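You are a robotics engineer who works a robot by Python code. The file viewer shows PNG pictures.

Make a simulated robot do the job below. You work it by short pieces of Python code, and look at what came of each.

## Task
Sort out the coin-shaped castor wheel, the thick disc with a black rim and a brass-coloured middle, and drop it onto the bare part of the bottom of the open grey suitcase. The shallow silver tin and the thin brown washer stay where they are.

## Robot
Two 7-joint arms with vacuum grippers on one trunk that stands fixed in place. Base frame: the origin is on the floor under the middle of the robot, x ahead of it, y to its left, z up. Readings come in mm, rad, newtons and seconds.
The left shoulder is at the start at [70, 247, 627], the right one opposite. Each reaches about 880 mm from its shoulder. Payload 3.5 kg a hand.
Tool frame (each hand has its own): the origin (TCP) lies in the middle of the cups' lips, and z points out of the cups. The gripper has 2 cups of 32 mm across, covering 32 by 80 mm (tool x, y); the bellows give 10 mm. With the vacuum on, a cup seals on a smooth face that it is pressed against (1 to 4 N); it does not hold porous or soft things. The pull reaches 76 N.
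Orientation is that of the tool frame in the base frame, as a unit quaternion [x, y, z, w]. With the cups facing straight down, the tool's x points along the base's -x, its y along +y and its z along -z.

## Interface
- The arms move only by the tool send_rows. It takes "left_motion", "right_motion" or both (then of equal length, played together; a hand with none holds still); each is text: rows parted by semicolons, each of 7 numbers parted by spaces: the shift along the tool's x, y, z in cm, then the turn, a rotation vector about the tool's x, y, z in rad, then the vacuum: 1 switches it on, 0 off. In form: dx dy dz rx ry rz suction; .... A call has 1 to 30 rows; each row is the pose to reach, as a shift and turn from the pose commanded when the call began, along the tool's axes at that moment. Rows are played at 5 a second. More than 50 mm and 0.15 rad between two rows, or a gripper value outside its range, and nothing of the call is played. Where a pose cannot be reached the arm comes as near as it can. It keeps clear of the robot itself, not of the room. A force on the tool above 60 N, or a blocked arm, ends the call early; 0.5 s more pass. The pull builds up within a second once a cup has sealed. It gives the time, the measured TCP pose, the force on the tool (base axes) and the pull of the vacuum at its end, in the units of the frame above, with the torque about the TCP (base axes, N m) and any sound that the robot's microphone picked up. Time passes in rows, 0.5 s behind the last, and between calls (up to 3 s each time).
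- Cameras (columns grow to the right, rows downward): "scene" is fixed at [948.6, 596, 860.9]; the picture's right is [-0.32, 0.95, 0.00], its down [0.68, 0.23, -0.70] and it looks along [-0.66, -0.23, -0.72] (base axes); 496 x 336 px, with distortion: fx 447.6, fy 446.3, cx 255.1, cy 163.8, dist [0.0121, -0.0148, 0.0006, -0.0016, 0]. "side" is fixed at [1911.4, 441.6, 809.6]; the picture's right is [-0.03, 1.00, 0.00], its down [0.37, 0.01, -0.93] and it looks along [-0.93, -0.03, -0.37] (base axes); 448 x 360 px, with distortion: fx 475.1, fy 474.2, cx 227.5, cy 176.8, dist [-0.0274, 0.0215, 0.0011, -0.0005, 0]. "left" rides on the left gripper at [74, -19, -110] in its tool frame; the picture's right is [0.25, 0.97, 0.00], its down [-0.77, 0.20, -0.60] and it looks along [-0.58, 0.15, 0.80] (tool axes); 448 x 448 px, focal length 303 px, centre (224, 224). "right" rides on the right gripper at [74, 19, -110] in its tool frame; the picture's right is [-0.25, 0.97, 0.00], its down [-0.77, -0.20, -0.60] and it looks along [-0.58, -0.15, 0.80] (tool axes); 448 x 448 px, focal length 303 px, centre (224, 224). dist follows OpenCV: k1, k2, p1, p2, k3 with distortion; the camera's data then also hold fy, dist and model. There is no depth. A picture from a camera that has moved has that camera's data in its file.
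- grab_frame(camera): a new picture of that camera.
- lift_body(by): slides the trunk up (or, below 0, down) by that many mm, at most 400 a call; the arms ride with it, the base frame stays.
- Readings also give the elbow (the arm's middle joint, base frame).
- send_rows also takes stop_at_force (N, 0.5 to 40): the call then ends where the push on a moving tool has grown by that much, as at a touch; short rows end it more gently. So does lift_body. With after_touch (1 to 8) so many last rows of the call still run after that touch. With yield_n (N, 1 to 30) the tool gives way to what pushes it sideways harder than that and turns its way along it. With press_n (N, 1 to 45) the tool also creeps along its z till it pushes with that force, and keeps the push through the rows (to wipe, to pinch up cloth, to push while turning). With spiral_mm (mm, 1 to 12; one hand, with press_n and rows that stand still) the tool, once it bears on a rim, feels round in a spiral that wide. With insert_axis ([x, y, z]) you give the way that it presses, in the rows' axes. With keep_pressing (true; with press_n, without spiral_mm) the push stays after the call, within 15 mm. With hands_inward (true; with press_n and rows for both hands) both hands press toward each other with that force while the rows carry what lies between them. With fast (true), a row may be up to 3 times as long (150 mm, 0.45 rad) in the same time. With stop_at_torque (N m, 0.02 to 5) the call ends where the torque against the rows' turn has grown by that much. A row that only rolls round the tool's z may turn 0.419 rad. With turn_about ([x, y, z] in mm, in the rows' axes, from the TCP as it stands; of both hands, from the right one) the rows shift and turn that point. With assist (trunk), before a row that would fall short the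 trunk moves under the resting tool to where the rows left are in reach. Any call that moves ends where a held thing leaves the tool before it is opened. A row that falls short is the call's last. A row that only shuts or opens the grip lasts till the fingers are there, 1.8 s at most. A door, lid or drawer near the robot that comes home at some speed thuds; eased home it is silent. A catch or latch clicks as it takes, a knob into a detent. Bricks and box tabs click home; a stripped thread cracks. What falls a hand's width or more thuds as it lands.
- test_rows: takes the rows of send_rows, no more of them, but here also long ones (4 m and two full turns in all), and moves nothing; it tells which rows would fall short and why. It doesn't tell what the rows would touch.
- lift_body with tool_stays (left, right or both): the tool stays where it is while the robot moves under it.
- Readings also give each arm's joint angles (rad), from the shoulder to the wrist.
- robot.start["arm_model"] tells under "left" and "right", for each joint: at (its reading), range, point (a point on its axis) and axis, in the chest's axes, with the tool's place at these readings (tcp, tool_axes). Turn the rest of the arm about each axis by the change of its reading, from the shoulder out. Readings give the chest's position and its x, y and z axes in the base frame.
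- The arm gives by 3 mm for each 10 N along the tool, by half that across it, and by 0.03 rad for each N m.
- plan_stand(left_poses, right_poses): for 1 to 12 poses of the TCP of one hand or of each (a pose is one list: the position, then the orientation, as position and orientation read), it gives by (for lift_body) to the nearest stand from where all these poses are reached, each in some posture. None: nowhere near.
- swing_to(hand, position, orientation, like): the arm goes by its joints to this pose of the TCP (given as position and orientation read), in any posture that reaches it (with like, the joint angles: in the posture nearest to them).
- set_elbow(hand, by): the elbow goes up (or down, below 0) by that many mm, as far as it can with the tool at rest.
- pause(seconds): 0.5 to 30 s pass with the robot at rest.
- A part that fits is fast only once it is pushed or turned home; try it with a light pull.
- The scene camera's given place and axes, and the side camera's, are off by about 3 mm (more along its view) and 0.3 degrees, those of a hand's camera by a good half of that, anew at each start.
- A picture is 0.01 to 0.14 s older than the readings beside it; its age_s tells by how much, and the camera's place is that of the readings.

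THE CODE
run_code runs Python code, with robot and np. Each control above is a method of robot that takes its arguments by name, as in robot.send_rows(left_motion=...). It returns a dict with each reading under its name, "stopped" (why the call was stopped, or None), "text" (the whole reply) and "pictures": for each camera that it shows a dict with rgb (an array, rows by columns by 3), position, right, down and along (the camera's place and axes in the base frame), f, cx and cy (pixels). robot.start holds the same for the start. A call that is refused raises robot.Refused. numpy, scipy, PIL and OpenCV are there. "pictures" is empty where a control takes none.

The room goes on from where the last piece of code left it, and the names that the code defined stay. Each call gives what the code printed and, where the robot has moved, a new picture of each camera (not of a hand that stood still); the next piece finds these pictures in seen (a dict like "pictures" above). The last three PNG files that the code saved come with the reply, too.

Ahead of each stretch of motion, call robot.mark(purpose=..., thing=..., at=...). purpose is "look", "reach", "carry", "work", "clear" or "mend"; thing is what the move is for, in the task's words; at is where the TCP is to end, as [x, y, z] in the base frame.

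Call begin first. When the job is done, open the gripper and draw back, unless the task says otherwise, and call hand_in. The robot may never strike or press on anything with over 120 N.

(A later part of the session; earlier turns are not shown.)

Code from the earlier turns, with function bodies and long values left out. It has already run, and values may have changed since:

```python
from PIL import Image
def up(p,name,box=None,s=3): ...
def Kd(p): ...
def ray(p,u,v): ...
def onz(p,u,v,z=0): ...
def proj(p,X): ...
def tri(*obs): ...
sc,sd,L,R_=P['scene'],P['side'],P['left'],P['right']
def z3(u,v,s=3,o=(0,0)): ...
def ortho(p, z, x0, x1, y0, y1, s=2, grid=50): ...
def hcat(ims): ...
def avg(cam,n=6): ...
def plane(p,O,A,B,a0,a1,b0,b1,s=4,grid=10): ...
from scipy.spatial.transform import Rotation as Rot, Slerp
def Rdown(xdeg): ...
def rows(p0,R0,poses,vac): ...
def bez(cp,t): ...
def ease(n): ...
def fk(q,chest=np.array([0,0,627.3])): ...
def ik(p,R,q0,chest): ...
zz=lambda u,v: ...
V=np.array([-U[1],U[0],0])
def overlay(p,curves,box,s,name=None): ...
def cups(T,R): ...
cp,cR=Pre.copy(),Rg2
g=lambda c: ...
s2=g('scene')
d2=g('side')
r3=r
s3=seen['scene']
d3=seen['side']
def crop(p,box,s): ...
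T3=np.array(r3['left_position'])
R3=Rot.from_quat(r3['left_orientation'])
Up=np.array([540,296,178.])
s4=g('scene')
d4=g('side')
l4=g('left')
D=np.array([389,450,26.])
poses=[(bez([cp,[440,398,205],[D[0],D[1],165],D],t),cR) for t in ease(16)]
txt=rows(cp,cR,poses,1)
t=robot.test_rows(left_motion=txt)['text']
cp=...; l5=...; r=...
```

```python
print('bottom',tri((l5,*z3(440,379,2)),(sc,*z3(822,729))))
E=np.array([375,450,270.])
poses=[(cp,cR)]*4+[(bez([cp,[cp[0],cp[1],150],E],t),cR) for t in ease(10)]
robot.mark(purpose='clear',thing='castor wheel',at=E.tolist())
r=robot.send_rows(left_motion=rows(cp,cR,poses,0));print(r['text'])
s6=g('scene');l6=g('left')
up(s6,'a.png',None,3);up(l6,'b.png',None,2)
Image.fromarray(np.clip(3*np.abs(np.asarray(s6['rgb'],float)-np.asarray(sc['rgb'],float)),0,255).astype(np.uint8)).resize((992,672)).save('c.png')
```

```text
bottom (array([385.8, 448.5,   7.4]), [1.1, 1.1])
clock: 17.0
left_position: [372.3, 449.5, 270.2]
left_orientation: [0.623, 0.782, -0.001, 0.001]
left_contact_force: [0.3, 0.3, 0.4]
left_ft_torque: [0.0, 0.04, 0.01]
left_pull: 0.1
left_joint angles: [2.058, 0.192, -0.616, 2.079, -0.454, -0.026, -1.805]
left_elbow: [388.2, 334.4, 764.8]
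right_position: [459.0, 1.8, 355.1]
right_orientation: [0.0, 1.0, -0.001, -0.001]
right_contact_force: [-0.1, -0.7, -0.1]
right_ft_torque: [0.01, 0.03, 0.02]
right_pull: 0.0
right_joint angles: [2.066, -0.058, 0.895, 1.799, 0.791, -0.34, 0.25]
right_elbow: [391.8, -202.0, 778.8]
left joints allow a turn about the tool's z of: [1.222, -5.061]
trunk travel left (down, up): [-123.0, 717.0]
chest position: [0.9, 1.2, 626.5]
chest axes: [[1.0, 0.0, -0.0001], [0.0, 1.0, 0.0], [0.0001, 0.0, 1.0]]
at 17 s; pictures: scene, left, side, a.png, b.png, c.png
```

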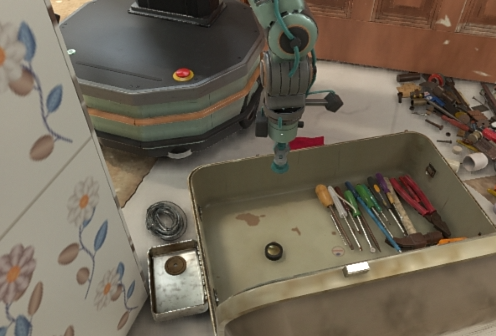

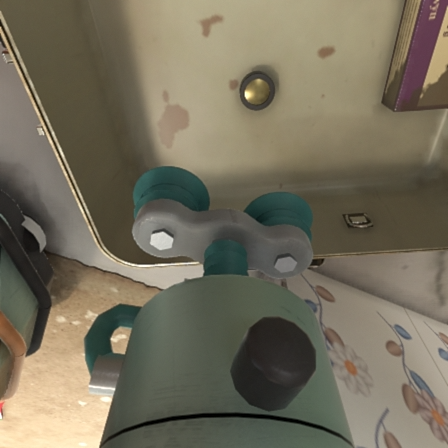

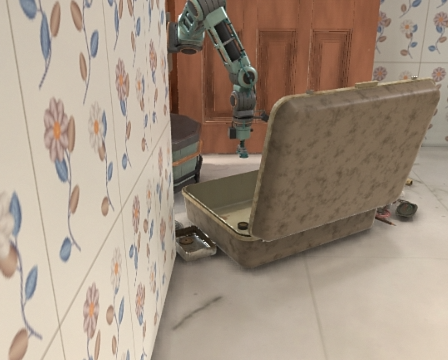

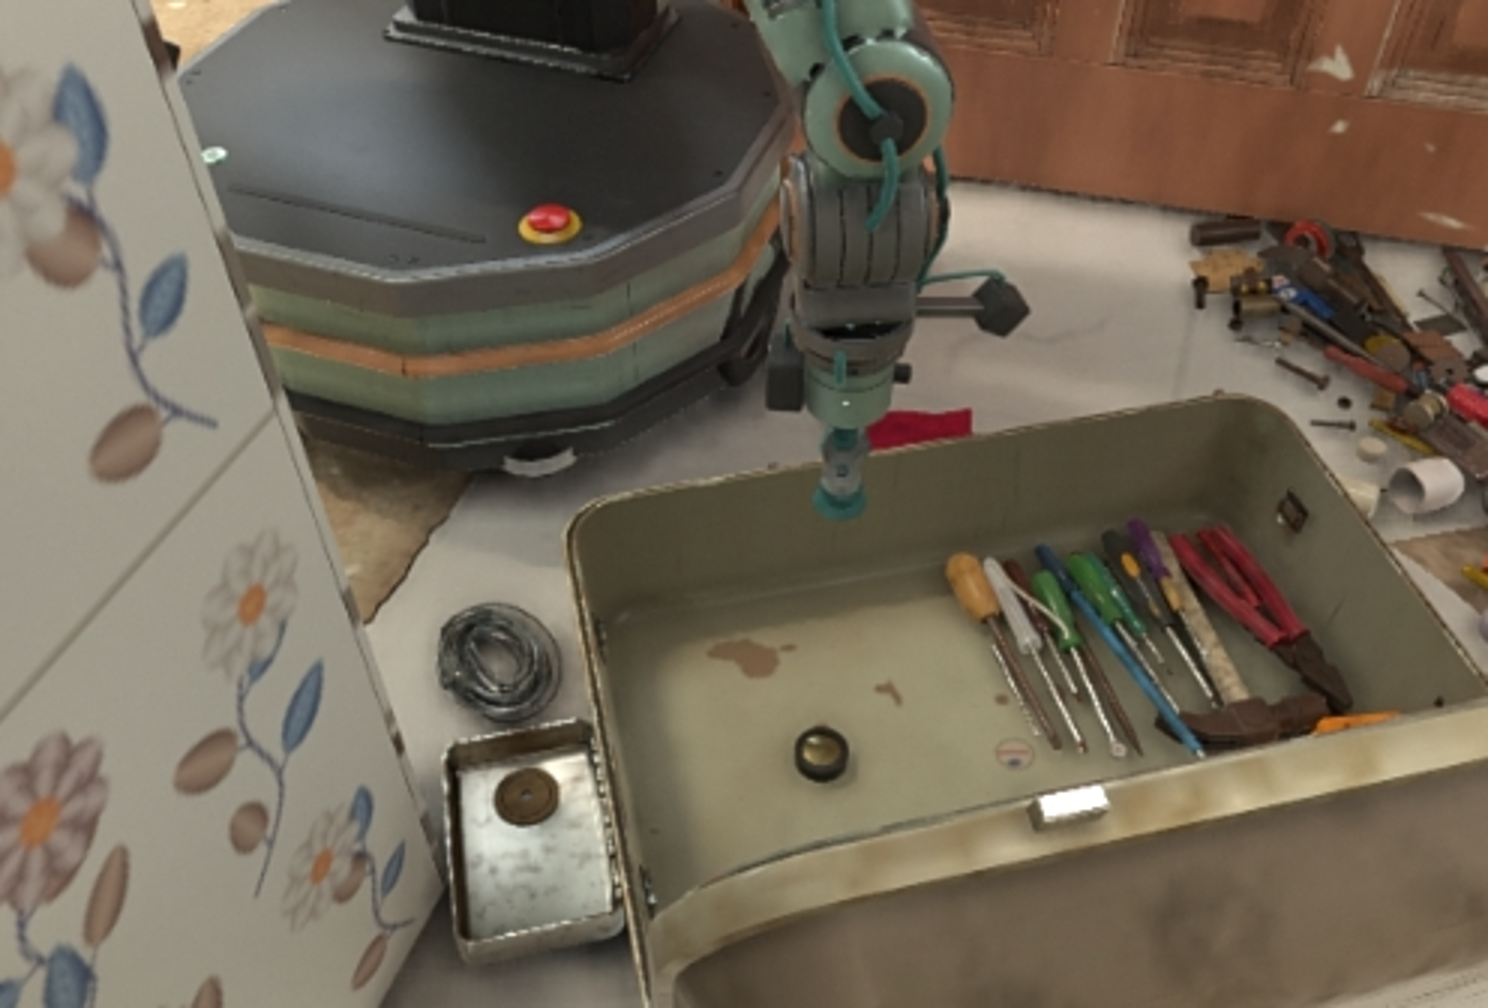

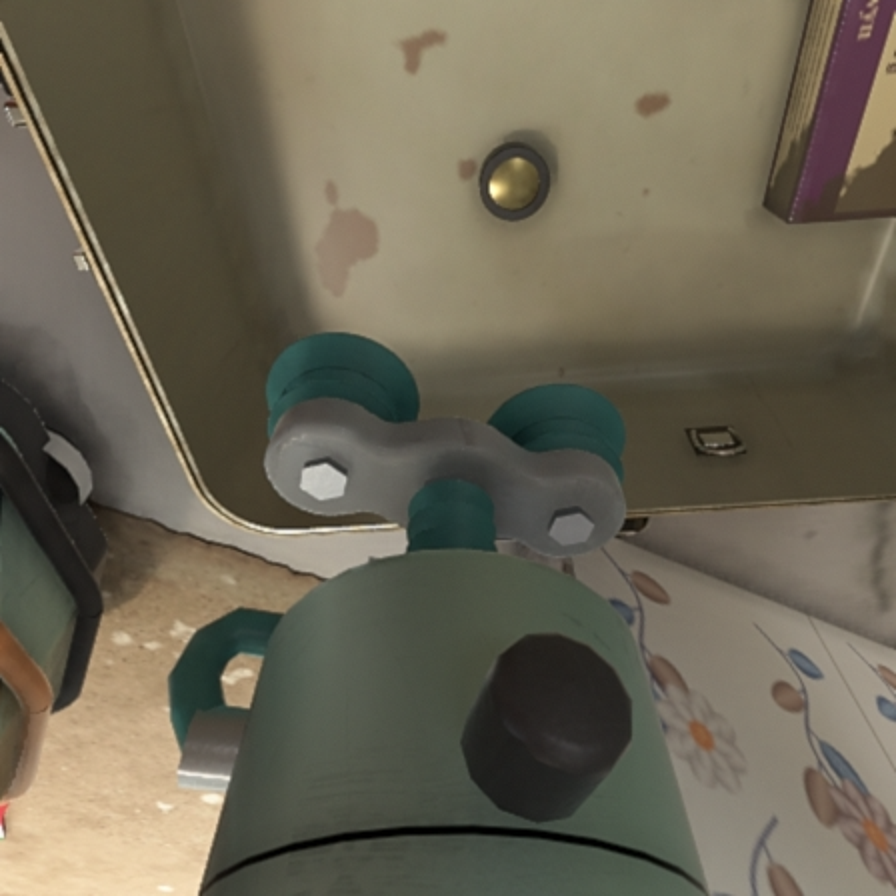

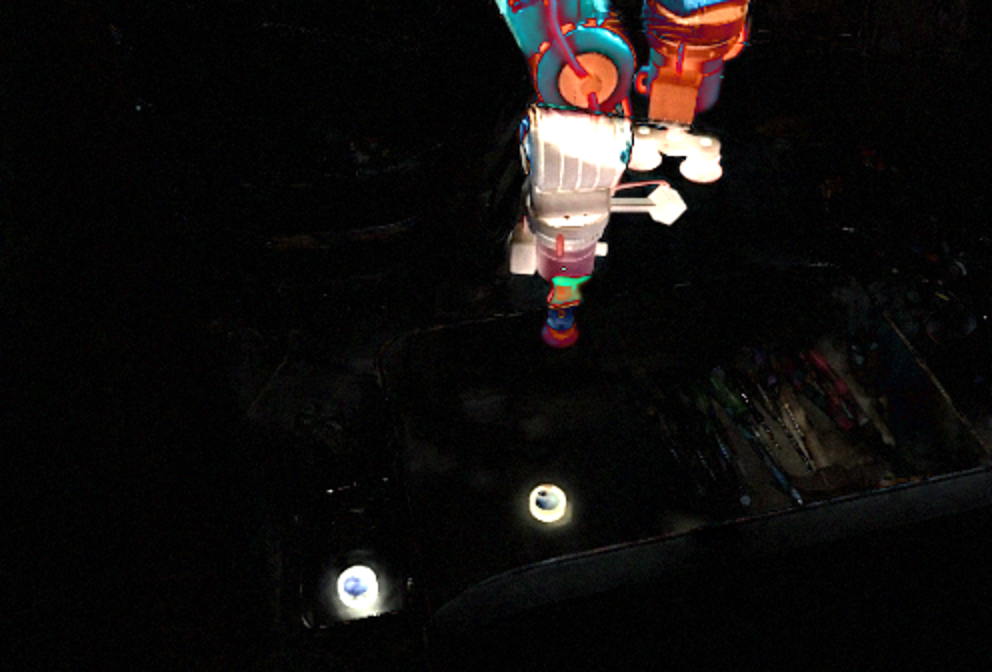

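Request:
hand_in()

```text
Handed in.
```

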